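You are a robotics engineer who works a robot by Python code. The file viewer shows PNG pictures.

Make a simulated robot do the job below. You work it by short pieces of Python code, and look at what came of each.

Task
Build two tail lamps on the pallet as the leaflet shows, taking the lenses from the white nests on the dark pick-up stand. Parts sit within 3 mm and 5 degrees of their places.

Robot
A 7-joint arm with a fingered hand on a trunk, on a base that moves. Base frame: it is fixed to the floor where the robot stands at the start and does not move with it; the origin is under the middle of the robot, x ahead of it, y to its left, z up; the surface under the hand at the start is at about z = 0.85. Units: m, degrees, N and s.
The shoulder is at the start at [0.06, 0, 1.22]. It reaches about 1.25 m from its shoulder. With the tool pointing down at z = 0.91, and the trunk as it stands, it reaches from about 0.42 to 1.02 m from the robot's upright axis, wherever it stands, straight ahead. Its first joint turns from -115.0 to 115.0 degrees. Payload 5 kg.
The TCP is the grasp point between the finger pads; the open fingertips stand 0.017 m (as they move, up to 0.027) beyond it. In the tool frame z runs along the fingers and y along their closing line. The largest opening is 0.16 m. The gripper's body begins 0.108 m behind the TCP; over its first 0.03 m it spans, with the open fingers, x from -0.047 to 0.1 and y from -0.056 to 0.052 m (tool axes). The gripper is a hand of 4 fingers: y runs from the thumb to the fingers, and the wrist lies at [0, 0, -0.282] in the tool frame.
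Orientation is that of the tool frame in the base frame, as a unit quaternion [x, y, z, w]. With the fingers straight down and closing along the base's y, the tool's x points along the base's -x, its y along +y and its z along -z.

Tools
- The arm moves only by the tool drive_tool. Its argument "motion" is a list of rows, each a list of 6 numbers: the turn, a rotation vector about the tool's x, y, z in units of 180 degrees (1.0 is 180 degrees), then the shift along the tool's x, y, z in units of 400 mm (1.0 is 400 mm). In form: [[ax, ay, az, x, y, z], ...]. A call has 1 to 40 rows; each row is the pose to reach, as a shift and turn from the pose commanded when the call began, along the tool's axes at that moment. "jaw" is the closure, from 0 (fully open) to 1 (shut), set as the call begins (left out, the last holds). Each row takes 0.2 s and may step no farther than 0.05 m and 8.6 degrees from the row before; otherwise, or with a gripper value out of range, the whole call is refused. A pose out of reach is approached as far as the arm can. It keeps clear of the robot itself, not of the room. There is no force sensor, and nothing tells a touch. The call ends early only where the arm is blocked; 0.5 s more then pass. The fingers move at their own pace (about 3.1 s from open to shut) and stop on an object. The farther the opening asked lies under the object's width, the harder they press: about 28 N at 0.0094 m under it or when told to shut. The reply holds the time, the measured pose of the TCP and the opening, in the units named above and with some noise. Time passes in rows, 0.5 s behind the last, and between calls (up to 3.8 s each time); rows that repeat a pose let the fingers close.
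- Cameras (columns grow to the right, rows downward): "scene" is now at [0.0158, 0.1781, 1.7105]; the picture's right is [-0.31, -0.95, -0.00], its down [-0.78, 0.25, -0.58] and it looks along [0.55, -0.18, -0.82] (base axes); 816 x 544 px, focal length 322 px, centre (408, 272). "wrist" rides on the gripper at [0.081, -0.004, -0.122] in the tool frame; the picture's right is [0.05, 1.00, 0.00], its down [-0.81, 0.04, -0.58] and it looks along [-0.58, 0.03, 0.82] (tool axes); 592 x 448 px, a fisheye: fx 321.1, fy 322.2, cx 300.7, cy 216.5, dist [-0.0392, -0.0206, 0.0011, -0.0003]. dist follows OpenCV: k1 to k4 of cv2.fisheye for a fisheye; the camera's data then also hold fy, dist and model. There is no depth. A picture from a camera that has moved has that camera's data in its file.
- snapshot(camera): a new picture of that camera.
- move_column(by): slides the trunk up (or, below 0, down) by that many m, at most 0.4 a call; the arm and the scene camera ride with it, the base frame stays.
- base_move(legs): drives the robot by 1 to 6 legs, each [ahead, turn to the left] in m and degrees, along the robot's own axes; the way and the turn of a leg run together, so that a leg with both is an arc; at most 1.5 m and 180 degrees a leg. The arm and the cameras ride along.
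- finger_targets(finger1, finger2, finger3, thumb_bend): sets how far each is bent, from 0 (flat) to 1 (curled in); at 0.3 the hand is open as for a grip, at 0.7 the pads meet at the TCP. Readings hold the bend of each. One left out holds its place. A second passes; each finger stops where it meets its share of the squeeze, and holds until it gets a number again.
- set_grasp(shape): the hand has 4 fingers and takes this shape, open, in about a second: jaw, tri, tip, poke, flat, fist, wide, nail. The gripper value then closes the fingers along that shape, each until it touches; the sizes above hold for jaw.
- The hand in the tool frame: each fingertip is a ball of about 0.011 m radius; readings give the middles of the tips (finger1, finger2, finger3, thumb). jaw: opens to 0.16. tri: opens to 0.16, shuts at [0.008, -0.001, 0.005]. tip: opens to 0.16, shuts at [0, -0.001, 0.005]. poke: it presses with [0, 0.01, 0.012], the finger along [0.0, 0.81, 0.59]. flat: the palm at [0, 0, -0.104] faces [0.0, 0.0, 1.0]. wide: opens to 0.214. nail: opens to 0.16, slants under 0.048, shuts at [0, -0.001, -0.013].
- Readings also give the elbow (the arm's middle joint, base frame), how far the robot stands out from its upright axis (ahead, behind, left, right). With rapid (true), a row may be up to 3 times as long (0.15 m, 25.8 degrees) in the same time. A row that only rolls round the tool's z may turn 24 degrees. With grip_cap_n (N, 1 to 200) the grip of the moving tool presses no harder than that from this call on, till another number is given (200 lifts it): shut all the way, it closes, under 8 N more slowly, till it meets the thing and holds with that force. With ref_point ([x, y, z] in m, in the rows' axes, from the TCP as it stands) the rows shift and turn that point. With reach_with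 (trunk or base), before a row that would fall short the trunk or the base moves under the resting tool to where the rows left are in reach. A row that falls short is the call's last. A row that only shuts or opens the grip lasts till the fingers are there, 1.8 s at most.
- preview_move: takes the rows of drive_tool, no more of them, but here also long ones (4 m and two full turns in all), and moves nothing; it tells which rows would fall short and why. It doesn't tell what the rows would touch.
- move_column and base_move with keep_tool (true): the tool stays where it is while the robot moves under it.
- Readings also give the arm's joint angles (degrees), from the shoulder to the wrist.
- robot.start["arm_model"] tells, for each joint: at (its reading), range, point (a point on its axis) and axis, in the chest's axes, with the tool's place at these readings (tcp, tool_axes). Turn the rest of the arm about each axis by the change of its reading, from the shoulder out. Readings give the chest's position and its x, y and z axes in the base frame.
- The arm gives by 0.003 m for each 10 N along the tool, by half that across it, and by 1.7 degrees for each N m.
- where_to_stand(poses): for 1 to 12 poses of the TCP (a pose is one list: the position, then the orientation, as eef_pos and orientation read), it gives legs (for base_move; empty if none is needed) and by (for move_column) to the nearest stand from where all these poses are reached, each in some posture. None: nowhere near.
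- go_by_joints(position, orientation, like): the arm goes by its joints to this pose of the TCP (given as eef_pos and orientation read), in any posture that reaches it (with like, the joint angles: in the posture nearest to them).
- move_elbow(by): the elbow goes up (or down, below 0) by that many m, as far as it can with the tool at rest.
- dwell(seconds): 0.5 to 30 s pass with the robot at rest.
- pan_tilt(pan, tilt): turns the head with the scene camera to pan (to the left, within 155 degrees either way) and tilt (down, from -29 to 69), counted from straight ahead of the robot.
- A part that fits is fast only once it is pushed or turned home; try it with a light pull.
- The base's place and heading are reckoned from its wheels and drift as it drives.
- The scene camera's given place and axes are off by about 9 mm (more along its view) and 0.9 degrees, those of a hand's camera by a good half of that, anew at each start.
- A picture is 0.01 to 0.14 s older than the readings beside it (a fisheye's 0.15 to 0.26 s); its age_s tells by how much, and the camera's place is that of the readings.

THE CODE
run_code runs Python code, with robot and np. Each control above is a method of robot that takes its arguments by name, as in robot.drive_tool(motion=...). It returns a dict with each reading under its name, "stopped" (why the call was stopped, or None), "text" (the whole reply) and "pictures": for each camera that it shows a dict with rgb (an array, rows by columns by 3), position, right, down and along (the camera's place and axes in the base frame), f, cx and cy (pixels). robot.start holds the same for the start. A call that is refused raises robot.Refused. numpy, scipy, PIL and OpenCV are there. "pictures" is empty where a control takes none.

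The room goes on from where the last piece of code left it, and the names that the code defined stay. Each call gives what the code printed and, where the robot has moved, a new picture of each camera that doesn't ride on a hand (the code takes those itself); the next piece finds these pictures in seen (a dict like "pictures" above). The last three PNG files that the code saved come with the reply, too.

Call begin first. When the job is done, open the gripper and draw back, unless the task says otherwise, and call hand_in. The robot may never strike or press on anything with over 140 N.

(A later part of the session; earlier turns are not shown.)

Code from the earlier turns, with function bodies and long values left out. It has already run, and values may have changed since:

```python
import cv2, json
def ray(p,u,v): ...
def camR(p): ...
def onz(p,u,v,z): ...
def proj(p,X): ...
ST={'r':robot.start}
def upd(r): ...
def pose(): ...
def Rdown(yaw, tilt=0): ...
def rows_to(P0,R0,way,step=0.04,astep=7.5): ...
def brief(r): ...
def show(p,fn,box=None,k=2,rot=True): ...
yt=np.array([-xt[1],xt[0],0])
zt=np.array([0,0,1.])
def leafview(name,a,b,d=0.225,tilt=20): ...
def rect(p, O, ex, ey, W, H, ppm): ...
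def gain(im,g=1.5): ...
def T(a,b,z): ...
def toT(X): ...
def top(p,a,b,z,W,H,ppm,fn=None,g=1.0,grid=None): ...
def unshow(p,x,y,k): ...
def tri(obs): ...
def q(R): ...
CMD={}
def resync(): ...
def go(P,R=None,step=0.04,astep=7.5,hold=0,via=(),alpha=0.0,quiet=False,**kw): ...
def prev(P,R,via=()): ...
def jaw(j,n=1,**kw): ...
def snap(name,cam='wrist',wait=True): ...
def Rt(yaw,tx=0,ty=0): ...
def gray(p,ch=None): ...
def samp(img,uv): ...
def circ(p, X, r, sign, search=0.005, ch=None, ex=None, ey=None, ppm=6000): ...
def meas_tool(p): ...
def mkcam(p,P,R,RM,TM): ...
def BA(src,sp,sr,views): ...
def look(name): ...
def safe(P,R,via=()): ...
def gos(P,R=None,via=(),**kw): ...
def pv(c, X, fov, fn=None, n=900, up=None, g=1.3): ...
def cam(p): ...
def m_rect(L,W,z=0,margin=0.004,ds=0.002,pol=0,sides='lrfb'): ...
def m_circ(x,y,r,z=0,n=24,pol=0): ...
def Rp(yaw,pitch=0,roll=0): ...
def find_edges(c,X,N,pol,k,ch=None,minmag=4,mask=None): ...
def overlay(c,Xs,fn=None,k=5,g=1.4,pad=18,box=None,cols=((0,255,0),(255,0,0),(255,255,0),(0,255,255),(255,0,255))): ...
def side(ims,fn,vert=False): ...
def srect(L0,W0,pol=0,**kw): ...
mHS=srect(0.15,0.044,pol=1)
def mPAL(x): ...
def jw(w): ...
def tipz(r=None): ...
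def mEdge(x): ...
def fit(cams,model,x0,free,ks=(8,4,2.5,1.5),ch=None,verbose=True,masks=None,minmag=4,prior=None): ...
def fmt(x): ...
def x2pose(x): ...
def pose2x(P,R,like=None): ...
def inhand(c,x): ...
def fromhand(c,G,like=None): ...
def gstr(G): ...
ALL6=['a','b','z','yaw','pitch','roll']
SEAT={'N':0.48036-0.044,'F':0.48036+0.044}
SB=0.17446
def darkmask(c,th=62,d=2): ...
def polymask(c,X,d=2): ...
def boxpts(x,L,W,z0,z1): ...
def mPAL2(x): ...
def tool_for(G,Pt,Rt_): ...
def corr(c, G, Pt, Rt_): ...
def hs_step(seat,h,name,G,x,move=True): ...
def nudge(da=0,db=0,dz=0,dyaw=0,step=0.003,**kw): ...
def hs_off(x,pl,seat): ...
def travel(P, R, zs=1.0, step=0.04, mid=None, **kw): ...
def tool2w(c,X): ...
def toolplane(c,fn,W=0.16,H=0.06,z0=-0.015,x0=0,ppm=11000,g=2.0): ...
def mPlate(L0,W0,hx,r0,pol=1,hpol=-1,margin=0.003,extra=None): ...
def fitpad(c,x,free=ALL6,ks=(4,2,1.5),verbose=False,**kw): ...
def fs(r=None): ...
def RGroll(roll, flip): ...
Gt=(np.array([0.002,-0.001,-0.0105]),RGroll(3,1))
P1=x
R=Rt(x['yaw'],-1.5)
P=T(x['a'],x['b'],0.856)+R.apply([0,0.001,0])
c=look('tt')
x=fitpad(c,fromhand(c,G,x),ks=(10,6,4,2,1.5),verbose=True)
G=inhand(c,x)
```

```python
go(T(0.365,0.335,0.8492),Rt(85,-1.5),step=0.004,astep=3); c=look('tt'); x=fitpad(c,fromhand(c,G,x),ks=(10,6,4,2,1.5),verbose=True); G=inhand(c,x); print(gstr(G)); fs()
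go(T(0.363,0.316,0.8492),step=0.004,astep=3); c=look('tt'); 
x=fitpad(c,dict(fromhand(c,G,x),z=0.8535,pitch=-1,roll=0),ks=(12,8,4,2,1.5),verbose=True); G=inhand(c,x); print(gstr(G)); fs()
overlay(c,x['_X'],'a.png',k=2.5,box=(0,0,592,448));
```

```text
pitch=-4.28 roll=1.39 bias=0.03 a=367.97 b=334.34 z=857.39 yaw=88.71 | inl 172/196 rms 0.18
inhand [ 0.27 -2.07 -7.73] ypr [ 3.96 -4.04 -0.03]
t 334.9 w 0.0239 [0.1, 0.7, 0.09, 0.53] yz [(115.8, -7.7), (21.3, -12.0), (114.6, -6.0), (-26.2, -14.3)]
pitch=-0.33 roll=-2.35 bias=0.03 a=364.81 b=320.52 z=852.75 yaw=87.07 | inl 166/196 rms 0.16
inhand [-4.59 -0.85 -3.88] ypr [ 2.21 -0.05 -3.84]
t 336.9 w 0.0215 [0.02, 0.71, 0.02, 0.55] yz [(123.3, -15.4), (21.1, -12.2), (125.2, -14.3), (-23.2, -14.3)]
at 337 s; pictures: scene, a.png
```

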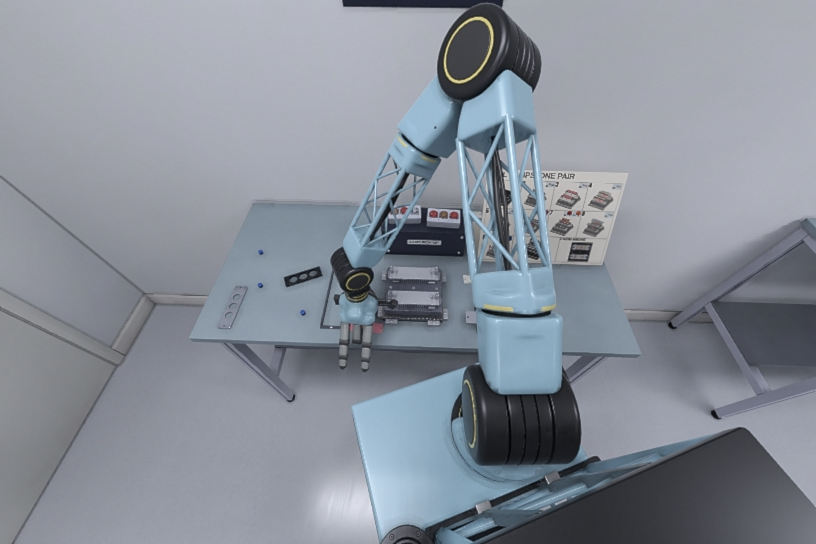

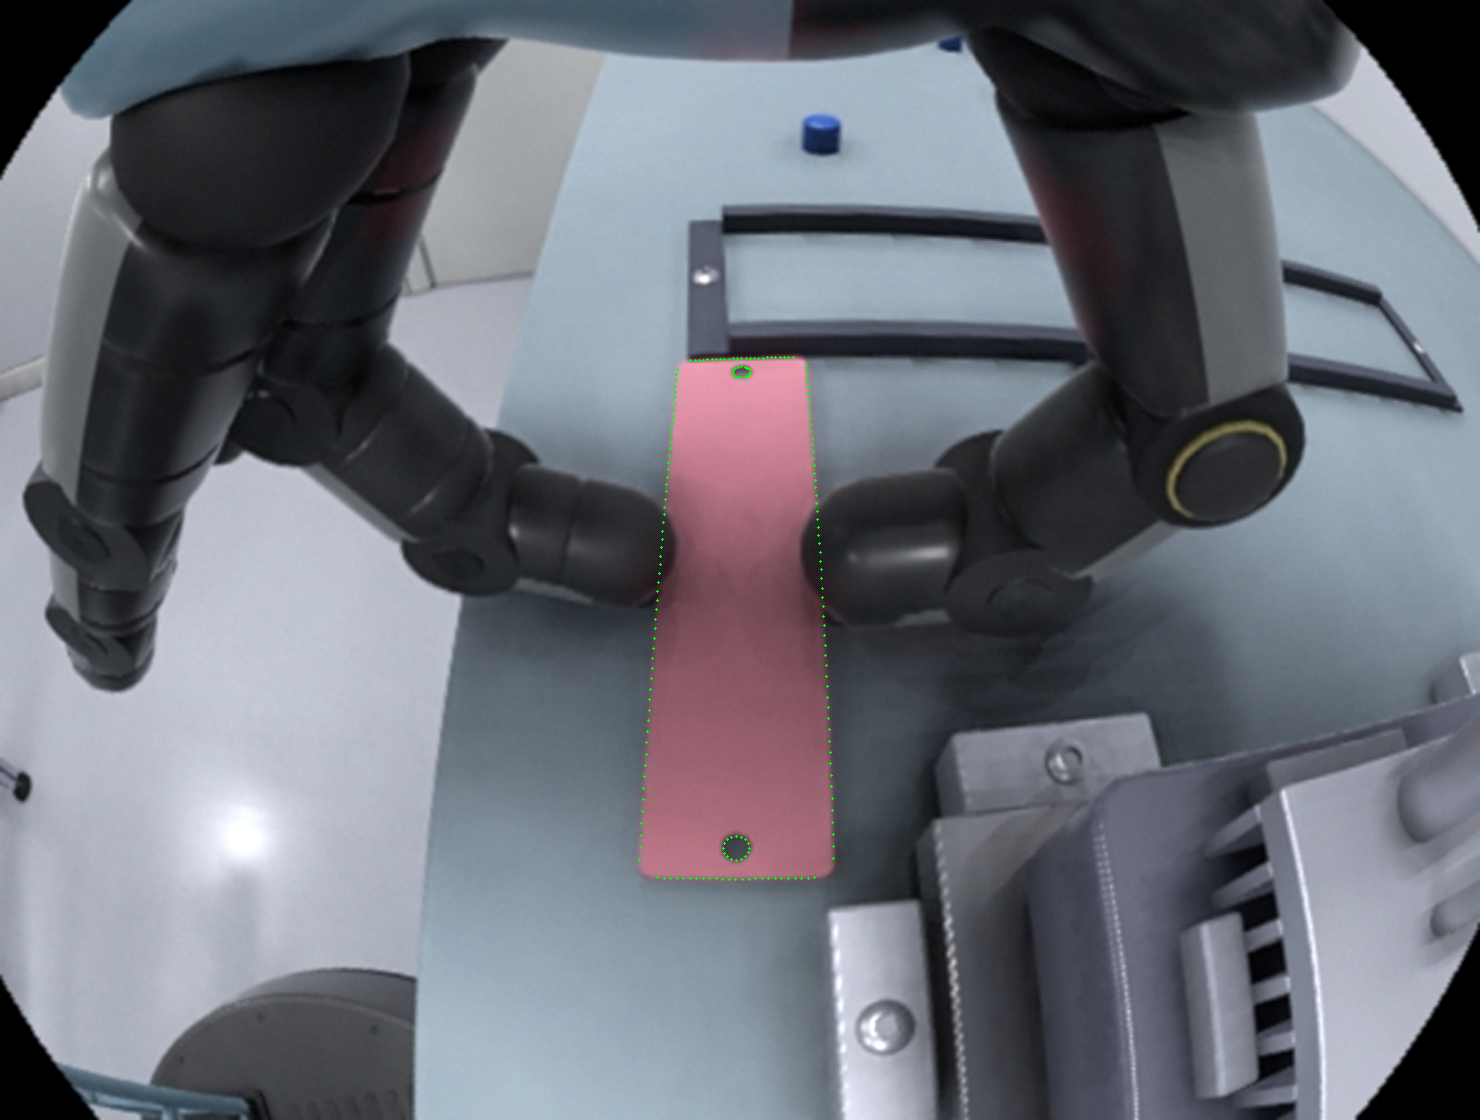

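```python
def nailpick(x,fitf,W,flip,roll=1.5,cap=5,zc=0.8472,lift=0.024,dx=0.0,name='np'):
    jaw(jw(min(0.047,W+0.004)),2,grip_cap_n=cap)
    Gt=(np.array([dx,-0.0007,0]),RGroll(roll,flip))
    for i,h in enumerate((0.004,0.002)):
        c=look(name); x=fitf(c,dict(x,pitch=0,roll=0),['a','b','z','yaw'],ks=(8,4,2,1.5))
        P,R=corr(c,Gt,*x2pose(x)); 
        if i: P=CMD['P']+0.7*(P-CMD['P']); R=CMD['R']
        P[2]=zc+h; go(P,R,step=0.008)
    P=CMD['P'].copy(); P[2]=zc; go(P,step=0.003)
    c=look(name); x=fitf(c,x,['a','b','z','yaw']); print('down',gstr(inhand(c,x)),ST['r']['eef_pos'][2]); fs()
    jaw(1,3,grip_cap_n=cap); fs()
    c=look(name+'g'); x=fitf(c,x,ALL6,ks=(8,4,2,1.5),verbose=True); G=inhand(c,x); print('shut',gstr(G)); fs()
    go(CMD['P']+lift*zt,step=0.008)
    c=look(name+'l'); x=fitf(c,fromhand(c,G,x),ALL6,ks=(12,8,4,2,1.5),verbose=True); G=inhand(c,x); print('up',gstr(G)); fs()
    return c,x,G
go(CMD['P']+0.004*zt)
c,x,G=nailpick(x,fitpad,0.03,0)
overlay(c,x['_X'],'a.png',k=3,box=(0,0,592,448));
```

```text
down inhand [-0.12 -0.62 -4.2 ] ypr [ 0.15 -0.29 -1.19] 0.8484
t 341.5 w 0.0345 [0.02, 0.66, 0.01, 0.51] yz [(123.3, -15.4), (27.2, -11.7), (125.2, -14.3), (-31.0, -14.5)]
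t 343.4 w 0.0214 [0.17, 0.71, 0.2, 0.53] yz [(105.3, -1.1), (20.5, -10.4), (104.3, -0.3), (-26.4, -14.5)]
pitch=-0.36 roll=-1.17 bias=0.03 a=365.47 b=320.71 z=852.32 yaw=87.03 | inl 168/196 rms 0.18
shut inhand [-0.19 -1.93 -4.08] ypr [ 0.13 -0.6  -2.45]
t 343.9 w 0.0212 [0.22, 0.71, 0.22, 0.53] yz [(100.6, 1.4), (20.5, -10.4), (100.4, 2.4), (-26.4, -14.5)]
pitch=-0.02 roll=1.58 bias=0.03 a=366.38 b=320.55 z=875.26 yaw=87.00 | inl 171/196 rms 0.20
up inhand [ 0.16 -2.49 -4.07] ypr [ 0.13 -0.32  0.05]
t 345.5 w 0.0206 [0.23, 0.71, 0.22, 0.53] yz [(99.1, 1.8), (20.5, -10.4), (100.1, 2.2), (-26.4, -14.5)]
at 345 s; pictures: scene, a.png
```

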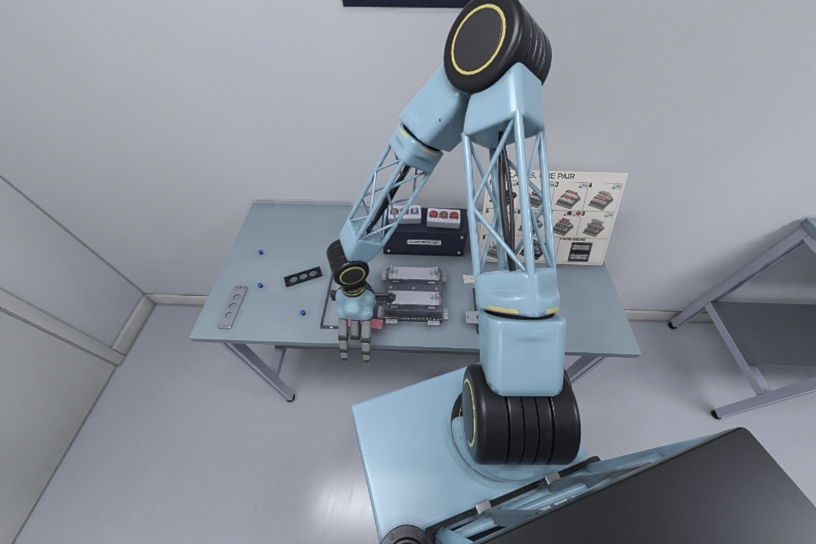

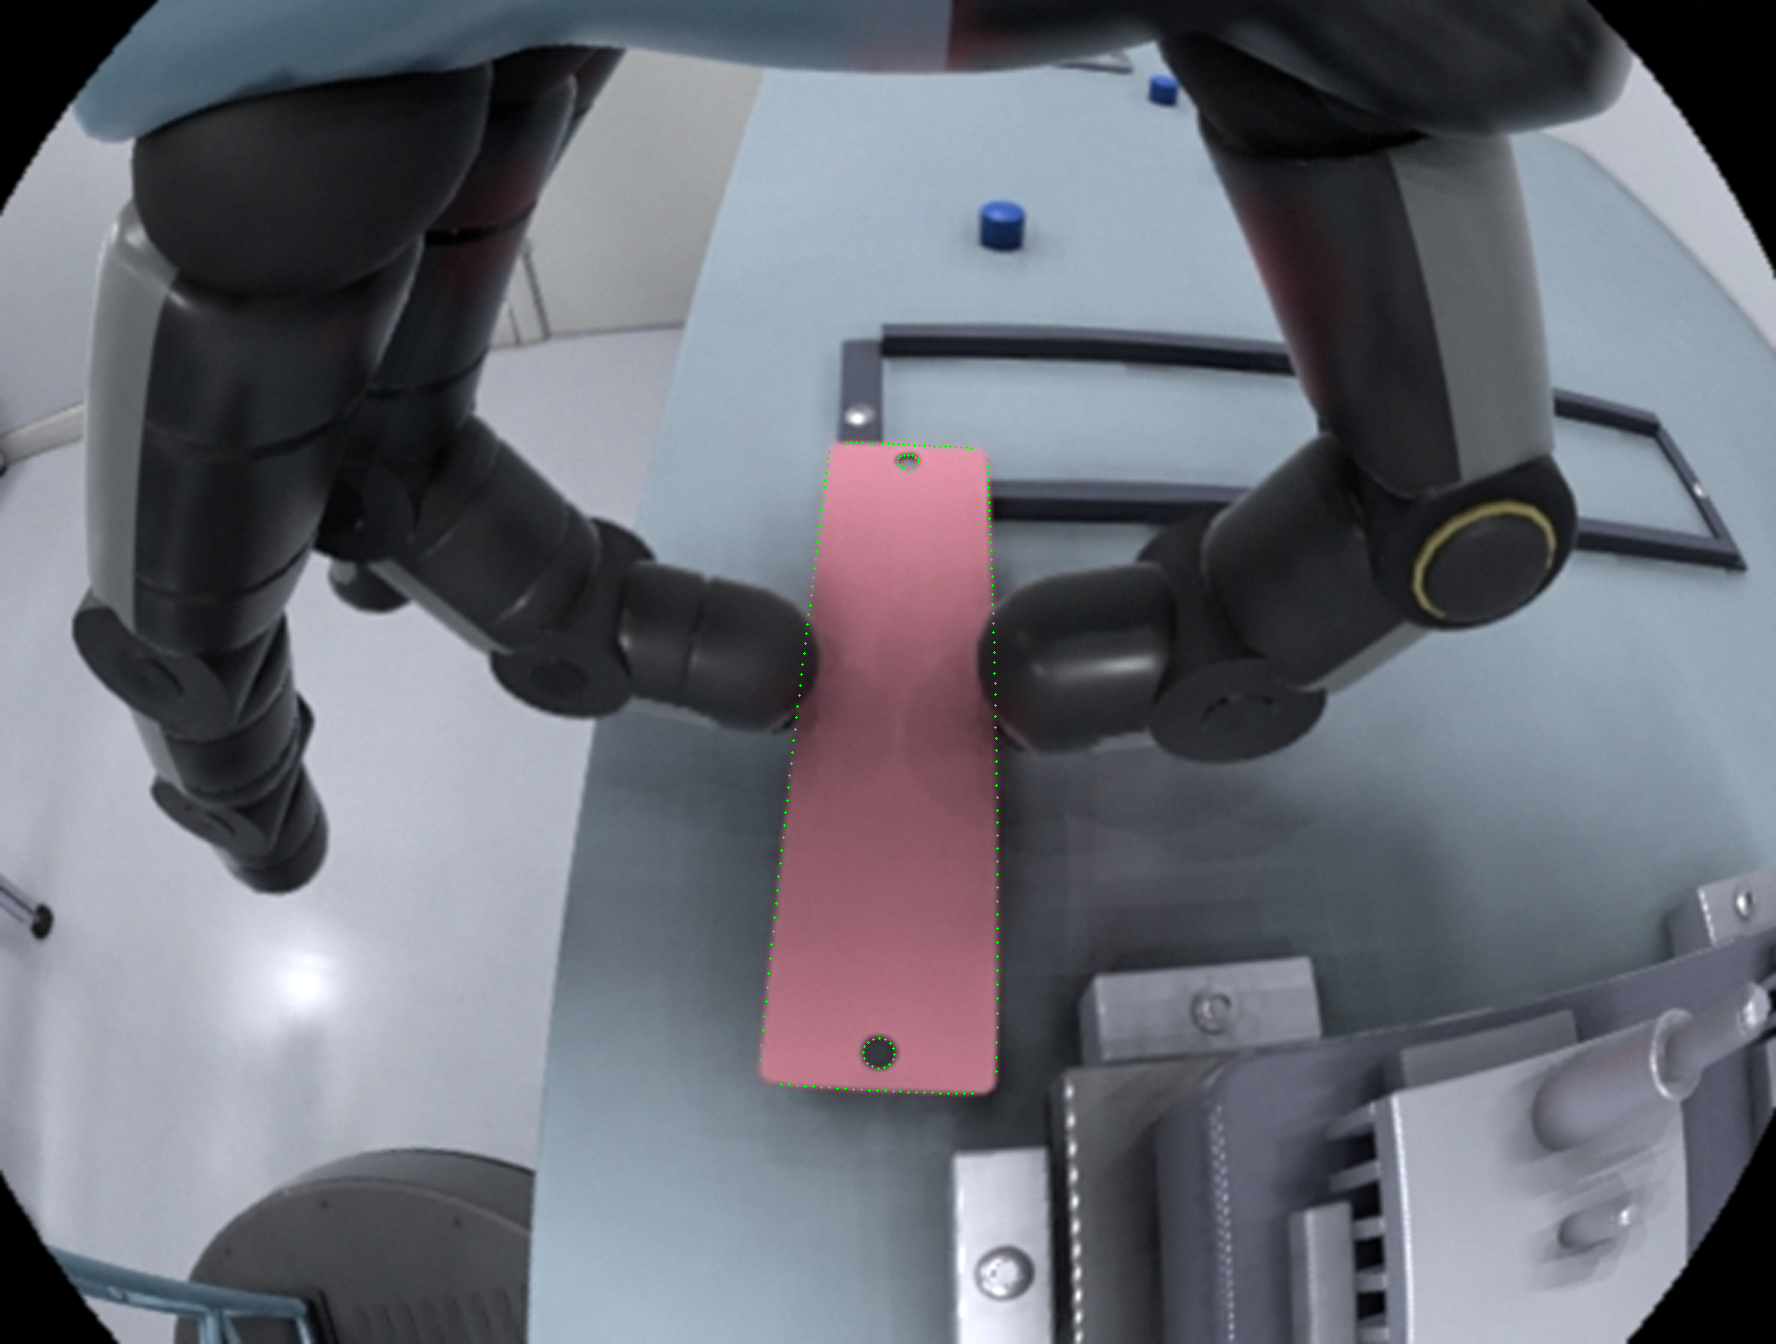

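```python
ZH=0.9135
HSX={s:dict(a=SEAT[s],b=SB,z=ZH,yaw=90.,pitch=0.,roll=0.,bias=-0.15) for s in 'NF'}
HSX['N'].update(a=0.4367,b=0.1741)
def hs_marks(h):
    P,R=x2pose(h); M=[]
    for s in(1,-1):
        M+=[m_circ(s*0.054,0,0.0015,0.011,12),m_circ(s*0.068,0,0.0045,0.021,24),m_circ(s*0.068,0,0.0024,0.033,12)]
    return P+R.apply(np.vstack(M)[:,:3])
def postmask(c,h):
    P,R=x2pose(h); m=np.zeros(c['rgb'].shape[:2],bool)
    for s in(1,-1):
        m|=polymask(c,P+R.apply(np.vstack([m_circ(s*0.068,0,0.005,0),m_circ(s*0.068,0,0.005,0.022),m_circ(s*0.068,0,0.003,0.034)])[:,:3]),2)
    return m
def fiths(c,seat,extra=None,ks=(5,3,2,1.5),verbose=False):
    h=dict(HSX[seat]); mk=darkmask(c,60,3)|postmask(c,h)
    if extra is not None: mk|=extra
    return fit([c],mHS,h,['a','b','z','yaw'],ks=ks,masks=[mk],verbose=verbose)
def rel(x,h,hx=0.054):
    # offsets (mm, table a,b) of both holes from the pins, heights of the top above the heat sink
    P,R=x2pose(x); Ph,Rh=x2pose(h); sg=np.sign(R.apply([1,0,0])@Rh.apply([1,0,0]))
    d=[toT(P+R.apply([s*hx,0,0])-Ph-Rh.apply([s*sg*hx,0,0]))*1000 for s in(1,-1)]
    if R.apply([1,0,0])@yt<0: d=d[::-1]
    return np.array(d)   # row 0: +b end, row 1: -b end
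def pstep(name,seat,G,x,fitf,L,W,t,hx=0.054):
    c=look(name); x=fitf(c,fromhand(c,G,x),ALL6,ks=(6,3,2,1.5)); G=inhand(c,x)
    h=fiths(c,seat,polymask(c,boxpts(x,L,W,0,-t),2)); d=rel(x,h,hx)
    print('+b',d[0].round(2),'-b',d[1].round(2),'roll %.1f'%x['roll'],gstr(G),x['_n'],h['_n'],'w',ST['r']['width'],'hs',np.round([h['a']*1e3,h['b']*1e3,h['z']*1e3,h['yaw']],1))
    return c,G,x,h,d
def level(G,k=0.5):
    # keep the measured pitch, damp the (noisy) roll
    return G
Pt=T(HSX['N']['a'],HSX['N']['b'],ZH+0.022); P,R=tool_for(G,Pt,Rp(90))
travel(P,R,0.985,step=0.025)
c,G,x,h,d=pstep('p1h','N',G,x,fitpad,0.118,0.03,0.002)
overlay(c,[x['_X'],h['_X'],hs_marks(h)],'a.png',k=4,g=1.3); fs(); brief(ST['r'])
```

```text
+b [ 2.000e-02 -8.200e-01  2.366e+01] -b [-0.16 -0.82 23.57] roll 0.0 inhand [-0.01 -2.56 -3.83] ypr [ 0.15 -0.46  0.19] 150 79 w 0.0203 hs [436.3 172.2 911.   90.2]
t 349.4 w 0.0203 [0.22, 0.71, 0.22, 0.53] yz [(99.1, 1.8), (18.5, -10.9), (100.1, 2.2), (-26.4, -14.5)]
t 349.4 pos [0.4671, 0.0112, 0.9319] q [-0.571, 0.821, -0.003, -0.001] w 0.0203 stop None J [46.9, 40.8, 55.9, 140.6, -70.3, 35.6, -92.0]
at 349 s; pictures: scene, a.png
```

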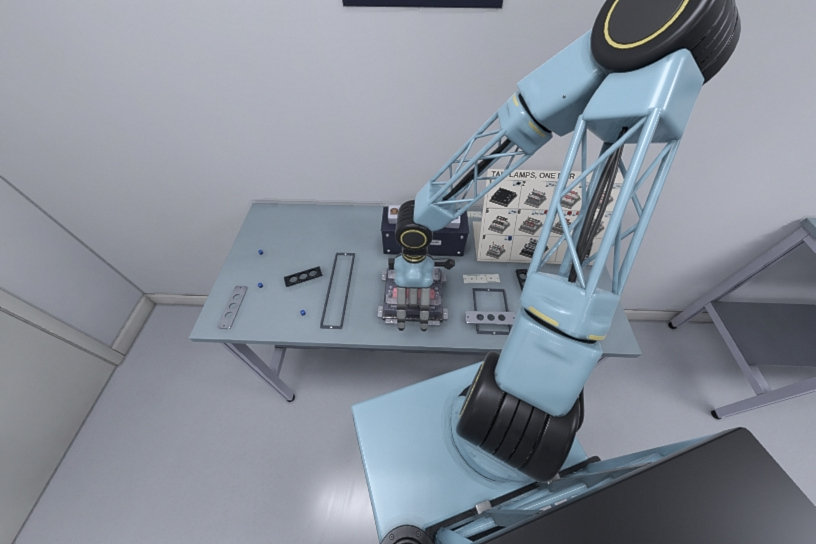

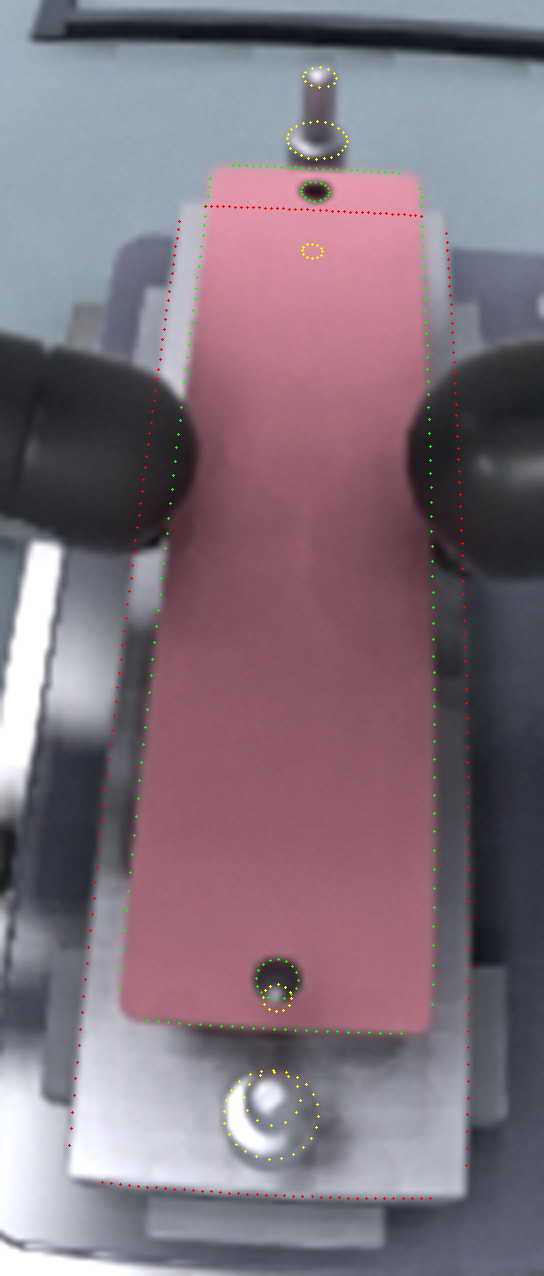

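```python
def fiths(c,seat,extra=None,ks=(5,3,2,1.5),verbose=False):
    h=dict(HSX[seat]); mk=darkmask(c,45,3)|postmask(c,h)
    if extra is not None: mk|=extra
    return fit([c],mHSe,h,['a','b','z','yaw'],ks=ks,masks=[mk],verbose=verbose,minmag=2.5,prior=dict(z=(h['z'],0.0005),yaw=(h['yaw'],0.15)))
mHSe=srect(0.15,0.044,pol=1,margin=0.0015,ds=0.0015)
def ends(c,x,h,fn,hx=0.054,extra=()):
    P,R=x2pose(x); ims=[]
    for s in(1,-1):
        u,v=proj(c,P+R.apply([s*(hx+0.006),0,0])); u,v=int(u),int(v); box=(u-56,max(0,v-50),u+56,max(0,v-50)+100)
        raw=overlay(c,np.zeros((0,3))+P,None,k=7,box=box,g=1.5) if False else cv2.resize(gain(c['rgb'][box[1]:box[3],box[0]:box[2]],1.5),None,fx=6,fy=6,interpolation=cv2.INTER_CUBIC)[::-1,::-1]
        ims.append(np.vstack([raw,overlay(c,[x['_X'],h['_X'],hs_marks(h)]+list(extra),None,k=6,box=box,g=1.5)]))
    side(ims,fn)
nudge(0,0.5,-7); c,G,x,h,d=pstep('p1h1','N',G,x,fitpad,0.118,0.03,0.002)
ends(c,x,h,'a.png')
```

```text
+b [ 0.83 -0.24 16.22] -b [ 0.55 -0.24 16.25] roll 0.2 inhand [-0.08 -2.58 -3.86] ypr [ 0.14 -0.37  0.27] 157 115 w 0.0203 hs [436.  174.5 912.3  90.1]
at 351 s; pictures: scene, a.png
```

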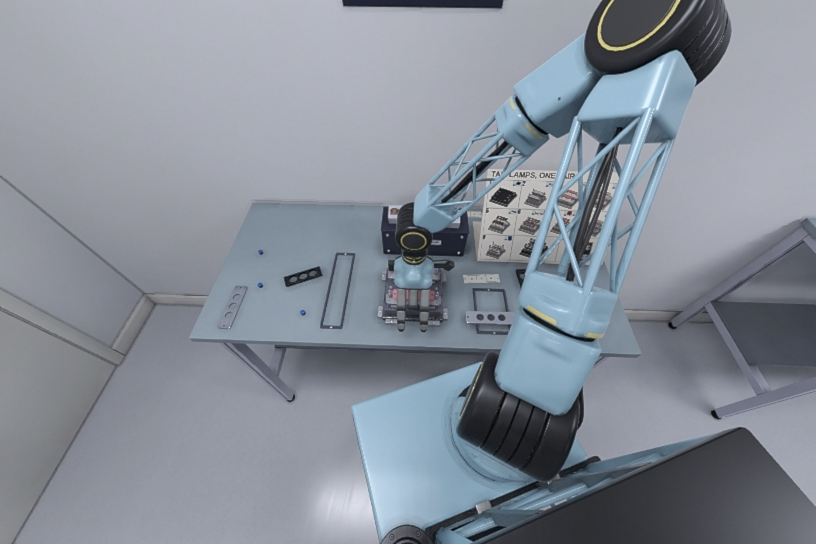

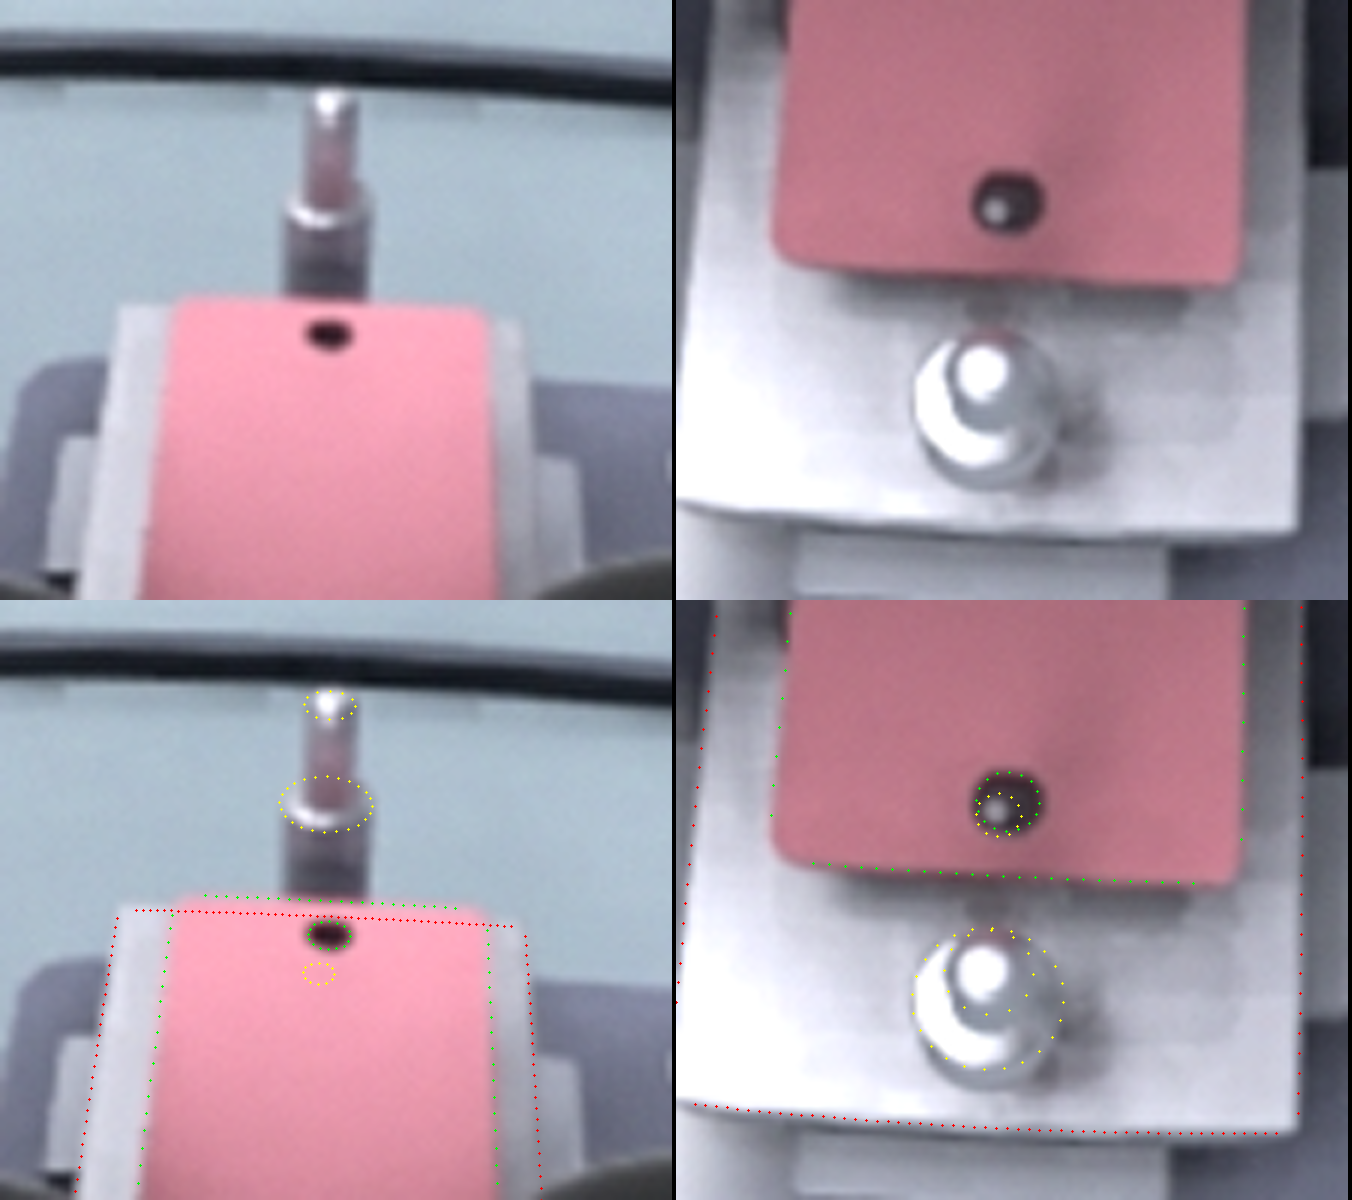

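```python
def servo(seat,G,x,fitf,L,W,t,htop,hx=0.054,tol=0.25,n=7,name='sv',st=None):
    for i in range(n):
        if st is None: st=pstep(name,seat,G,x,fitf,L,W,t,hx)
        c,G,x,h,d=st; m=d.mean(0)
        if np.abs(d[:,0]).max()<tol and abs(m[1])<tol and abs(m[2]-htop)<0.8: break
        dy=np.degrees((d[0,0]-d[1,0])/(2000*hx))
        g=0.7 if i else 0.8
        nudge(-g*m[0],-g*m[1],0.8*(htop-m[2]),0.6*dy if abs(dy)>0.08 else 0); st=None
    if st is None: st=pstep(name,seat,G,x,fitf,L,W,t,hx)
    return st
c,G,x,h,d=servo('N',G,x,fitpad,0.118,0.03,0.002,14.3,st=(c,G,x,h,d))
nudge(0,0,-3); c,G,x,h,d=pstep('p1i','N',G,x,fitpad,0.118,0.03,0.002)
ends(c,x,h,'a.png')
```

```text
+b [-0.14  0.81 14.83] -b [-0.41  0.81 14.85] roll -0.0 inhand [-0.06 -2.58 -3.86] ypr [ 0.11 -0.35  0.12] 159 135 w 0.0203 hs [436.4 174.1 912.5  90.1]
+b [ 0.6   0.33 14.9 ] -b [ 0.25  0.33 14.99] roll -0.0 inhand [-0.04 -2.58 -3.91] ypr [ 0.1  -0.34  0.18] 160 127 w 0.0203 hs [435.7 174.3 911.8  90.3]
+b [ 0.71  0.37 13.52] -b [ 0.44  0.37 13.55] roll 0.3 inhand [-0.11 -2.59 -3.84] ypr [ 0.14 -0.39  0.41] 161 132 w 0.0203 hs [435.9 174.  912.5  90.3]
+b [ 0.74 -0.58 14.45] -b [ 0.44 -0.58 14.67] roll 0.3 inhand [-0.06 -2.59 -3.92] ypr [ 0.13 -0.34  0.48] 158 124 w 0.0203 hs [436.1 174.6 911.9  90.2]
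+b [-0.58  0.36 14.45] -b [ 0.09  0.36 14.39] roll -0.1 inhand [-0.08 -2.56 -3.85] ypr [ 0.13 -0.36  0.08] 162 132 w 0.0203 hs [436.  173.6 911.6  90.2]
+b [-0.98  0.37 14.5 ] -b [-0.34  0.37 14.36] roll -0.7 inhand [-0.09 -2.14 -3.92] ypr [ 0.13 -0.41 -0.53] 162 129 w 0.0207 hs [436.1 173.5 911.6  90.2]
+b [-0.33 -0.18 13.87] -b [-0.53 -0.18 13.83] roll -0.1 inhand [-0.1  -2.17 -3.95] ypr [ 0.16 -0.4   0.1 ] 161 128 w 0.0207 hs [436.3 174.2 912.6  90.2]
+b [-0.25  0.06 10.15] -b [-0.44  0.06 10.15] roll -0.3 inhand [-0.16 -2.15 -3.89] ypr [ 0.15 -0.37 -0.18] 158 160 w 0.0207 hs [436.1 173.8 912.8  90.1]
at 359 s; pictures: scene, a.png
```

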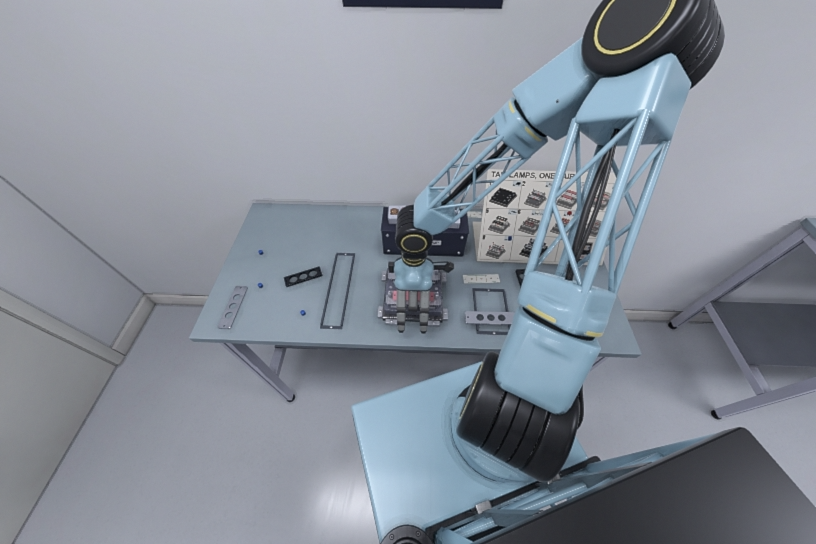

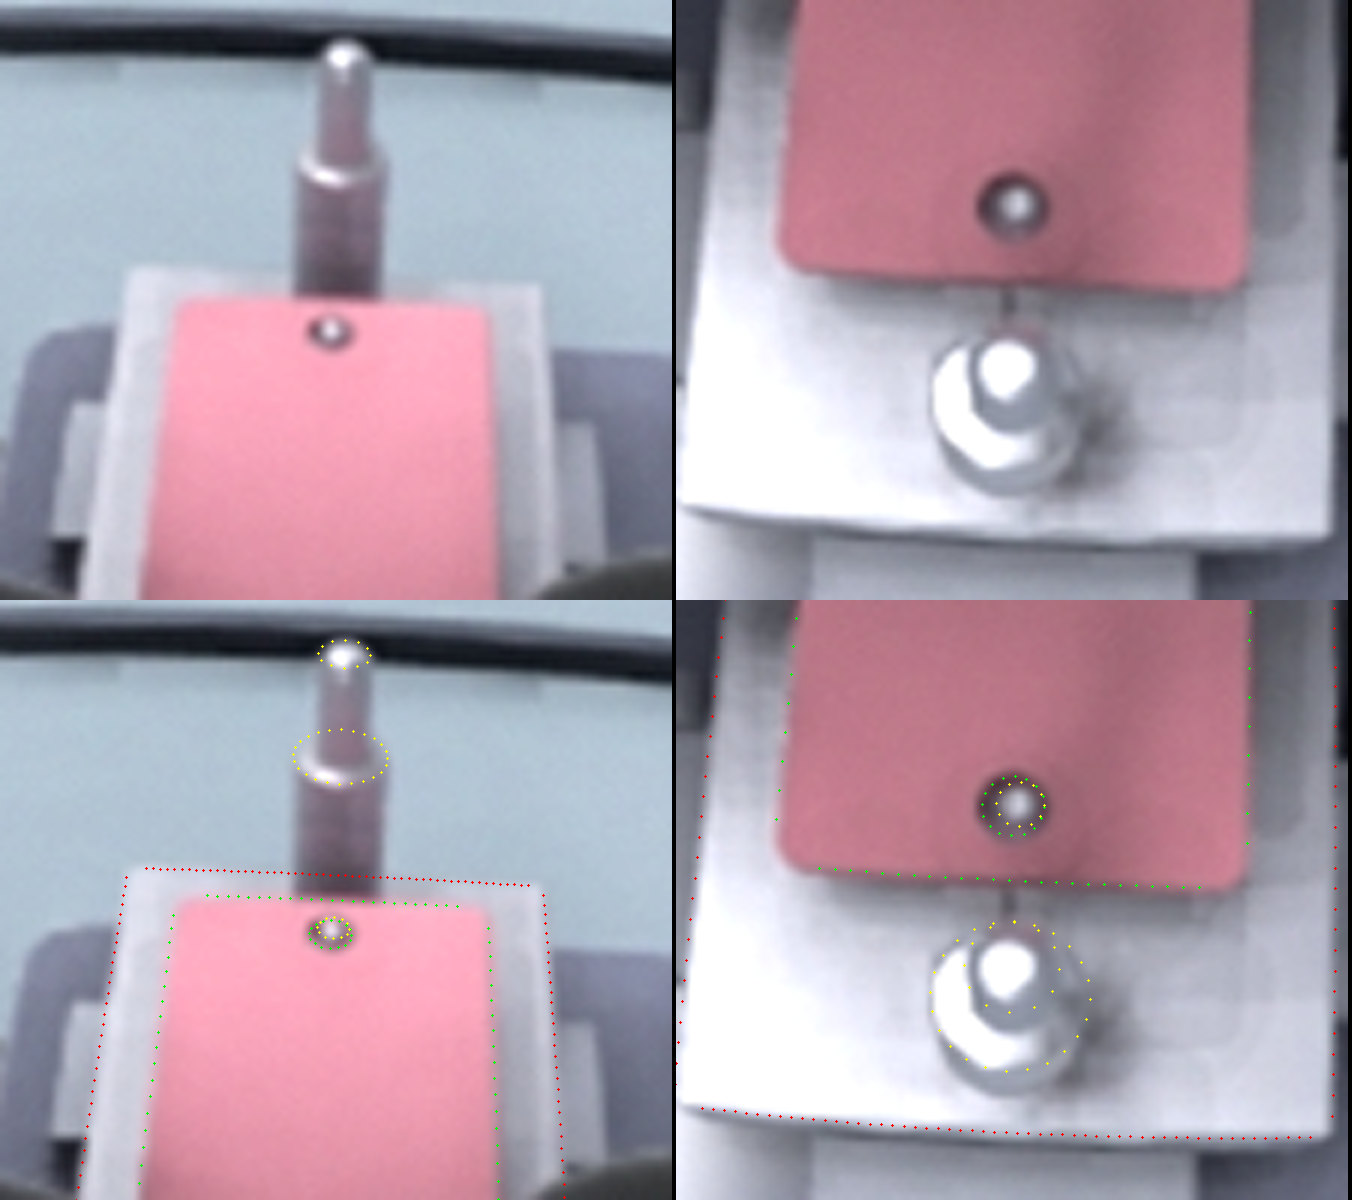

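```python
def lower(seat,st,fitf,L,W,t,hend,hx=0.054,name='lo'):
    c,G,x,h,d=st; G0=G
    for i in range(6):
        m=d.mean(0)
        if m[2]<hend+0.5: break
        nudge(-0.4*m[0],-0.4*m[1],-min(3.5,m[2]-hend))
        c,G,x,h,d=pstep(name,seat,G,x,fitf,L,W,t,hx)
        if abs(d[0,2]-d[1,2])>2.0 or abs(G[0][2]-G0[0][2])>0.0015: print('tilt or slip'); break
    return c,G,x,h,d
c,G,x,h,d=lower('N',(c,G,x,h,d),fitpad,0.118,0.03,0.002,2.3)
ends(c,x,h,'a.png'); print(ST['r']['eef_pos'][2],CMD['P'][2])
```

```text
+b [-0.18 -0.1   5.96] -b [-0.34 -0.1   5.97] roll -0.9 inhand [-0.39 -2.08 -3.74] ypr [ 0.15 -0.42 -0.75] 149 154 w 0.0208 hs [436.  173.6 913.1  90.1]
+b [-0.06 -0.02  3.27] -b [ 0.   -0.02  3.3 ] roll -1.3 inhand [-0.46 -1.84 -3.72] ypr [ 0.24 -0.38 -1.06] 143 156 w 0.0208 hs [435.9 174.3 913.   90.1]
+b [0.04 0.11 1.9 ] -b [0.03 0.11 1.96] roll -1.8 inhand [-0.56 -1.82 -3.51] ypr [ 0.21 -0.41 -1.61] 140 169 w 0.0208 hs [436.3 174.1 912.6  90.1]
0.9106 0.9111577886062919
at 363 s; pictures: scene, a.png
```

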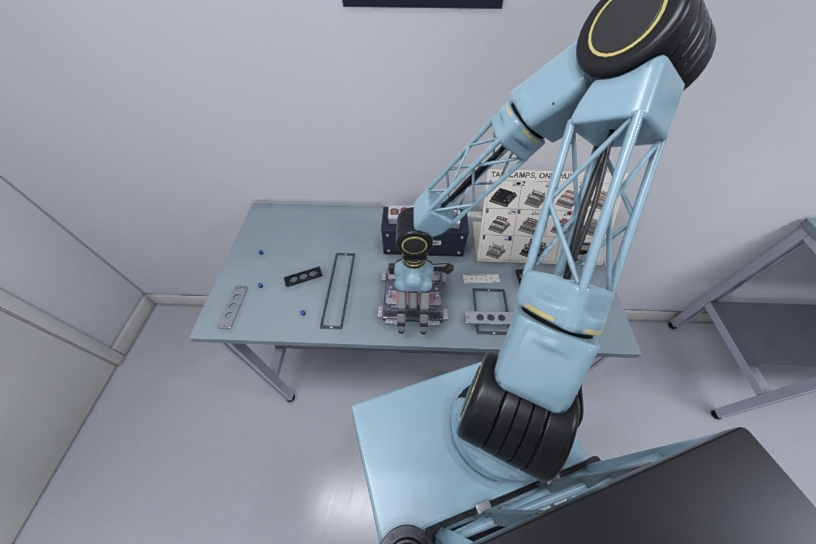

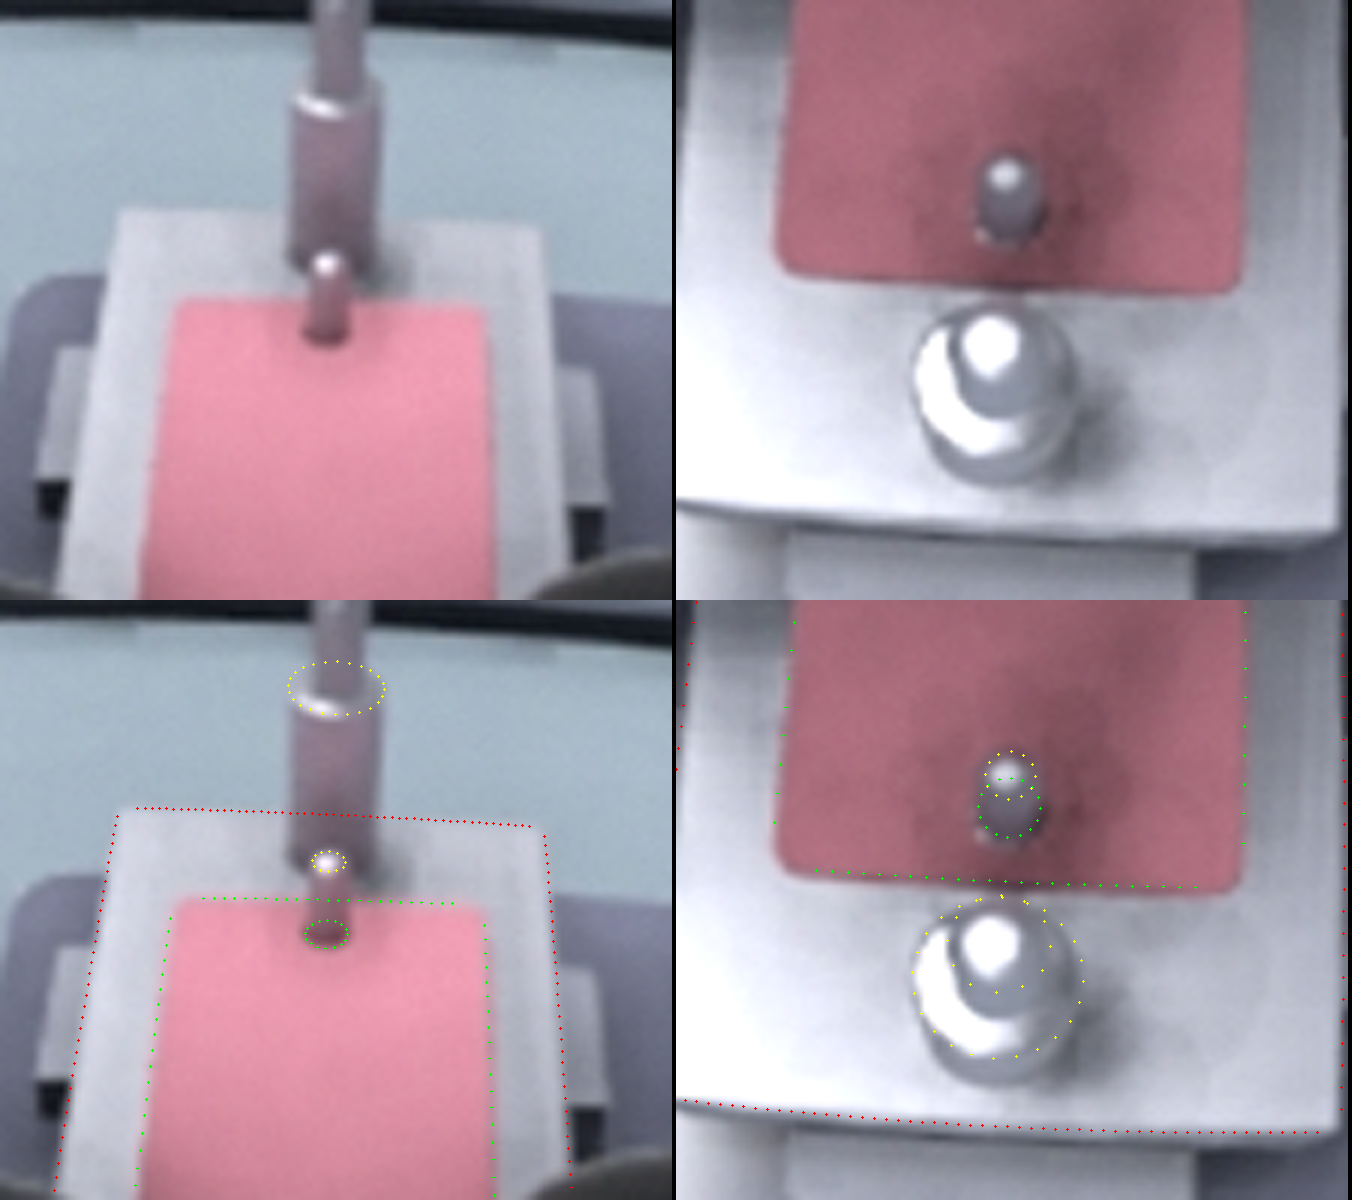

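```python
jaw(jw(0.036),3); fs(); go(CMD['P']+0.02*zt,step=0.006); go(CMD['P']+0.05*zt)
c=look('p1done'); x=fitpad(c,dict(x,pitch=0,roll=0),['a','b','z','yaw'],verbose=True); h=fiths(c,'N',polymask(c,boxpts(x,.118,.03,0,-.002)),verbose=True); print(rel(x,h).round(2))
a=overlay(c,[x['_X'],h['_X']],None,k=3,g=1.2)
travel(T(0.50,0.25,1.25),Rt(0),1.05)
r=upd(robot.set_grasp(shape='poke')); upd(robot.dwell(seconds=1)); fs(); print(ST['r']['fingertips'])
ps=snap('poke_s','scene'); c=look('poke')
u,v=proj(ps,CMD['P']).astype(int)
b=cv2.resize(ps['rgb'][max(0,v-130):max(0,v-130)+170,u-85:u+85],None,fx=5,fy=5,interpolation=cv2.INTER_CUBIC)
side([a,b],'a.png'); show(gain(c['rgb'],1.4),'b.png',k=2)
```

```text
t 364.5 w 0.036 [0.03, 0.66, 0.02, 0.5] yz [(121.7, -11.9), (29.0, -11.1), (123.0, -12.2), (-31.2, -14.4)]
pitch=0.00 roll=0.00 bias=0.03 a=435.80 b=174.89 z=912.64 yaw=90.04 | inl 138/196 rms 0.29
pitch=0.00 roll=0.00 bias=-0.15 a=436.08 b=174.21 z=912.32 yaw=90.07 | inl 286/308 rms 0.23
[[-0.26  0.67  0.31]
 [-0.3   0.67  0.31]]
t 373.1 w 0.0001 [0.81, 0.8, 0.81, 0.35] yz [(15.1, -38.7), (13.8, -39.3), (13.8, -39.7), (0.3, 4.1)]
[[0.0302, 0.0151, -0.0387], [-0.0006, 0.0138, -0.0393], [-0.031, 0.0138, -0.0397], [-0.0007, 0.0003, 0.0041]]
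at 374 s; pictures: scene, a.png, b.png
```

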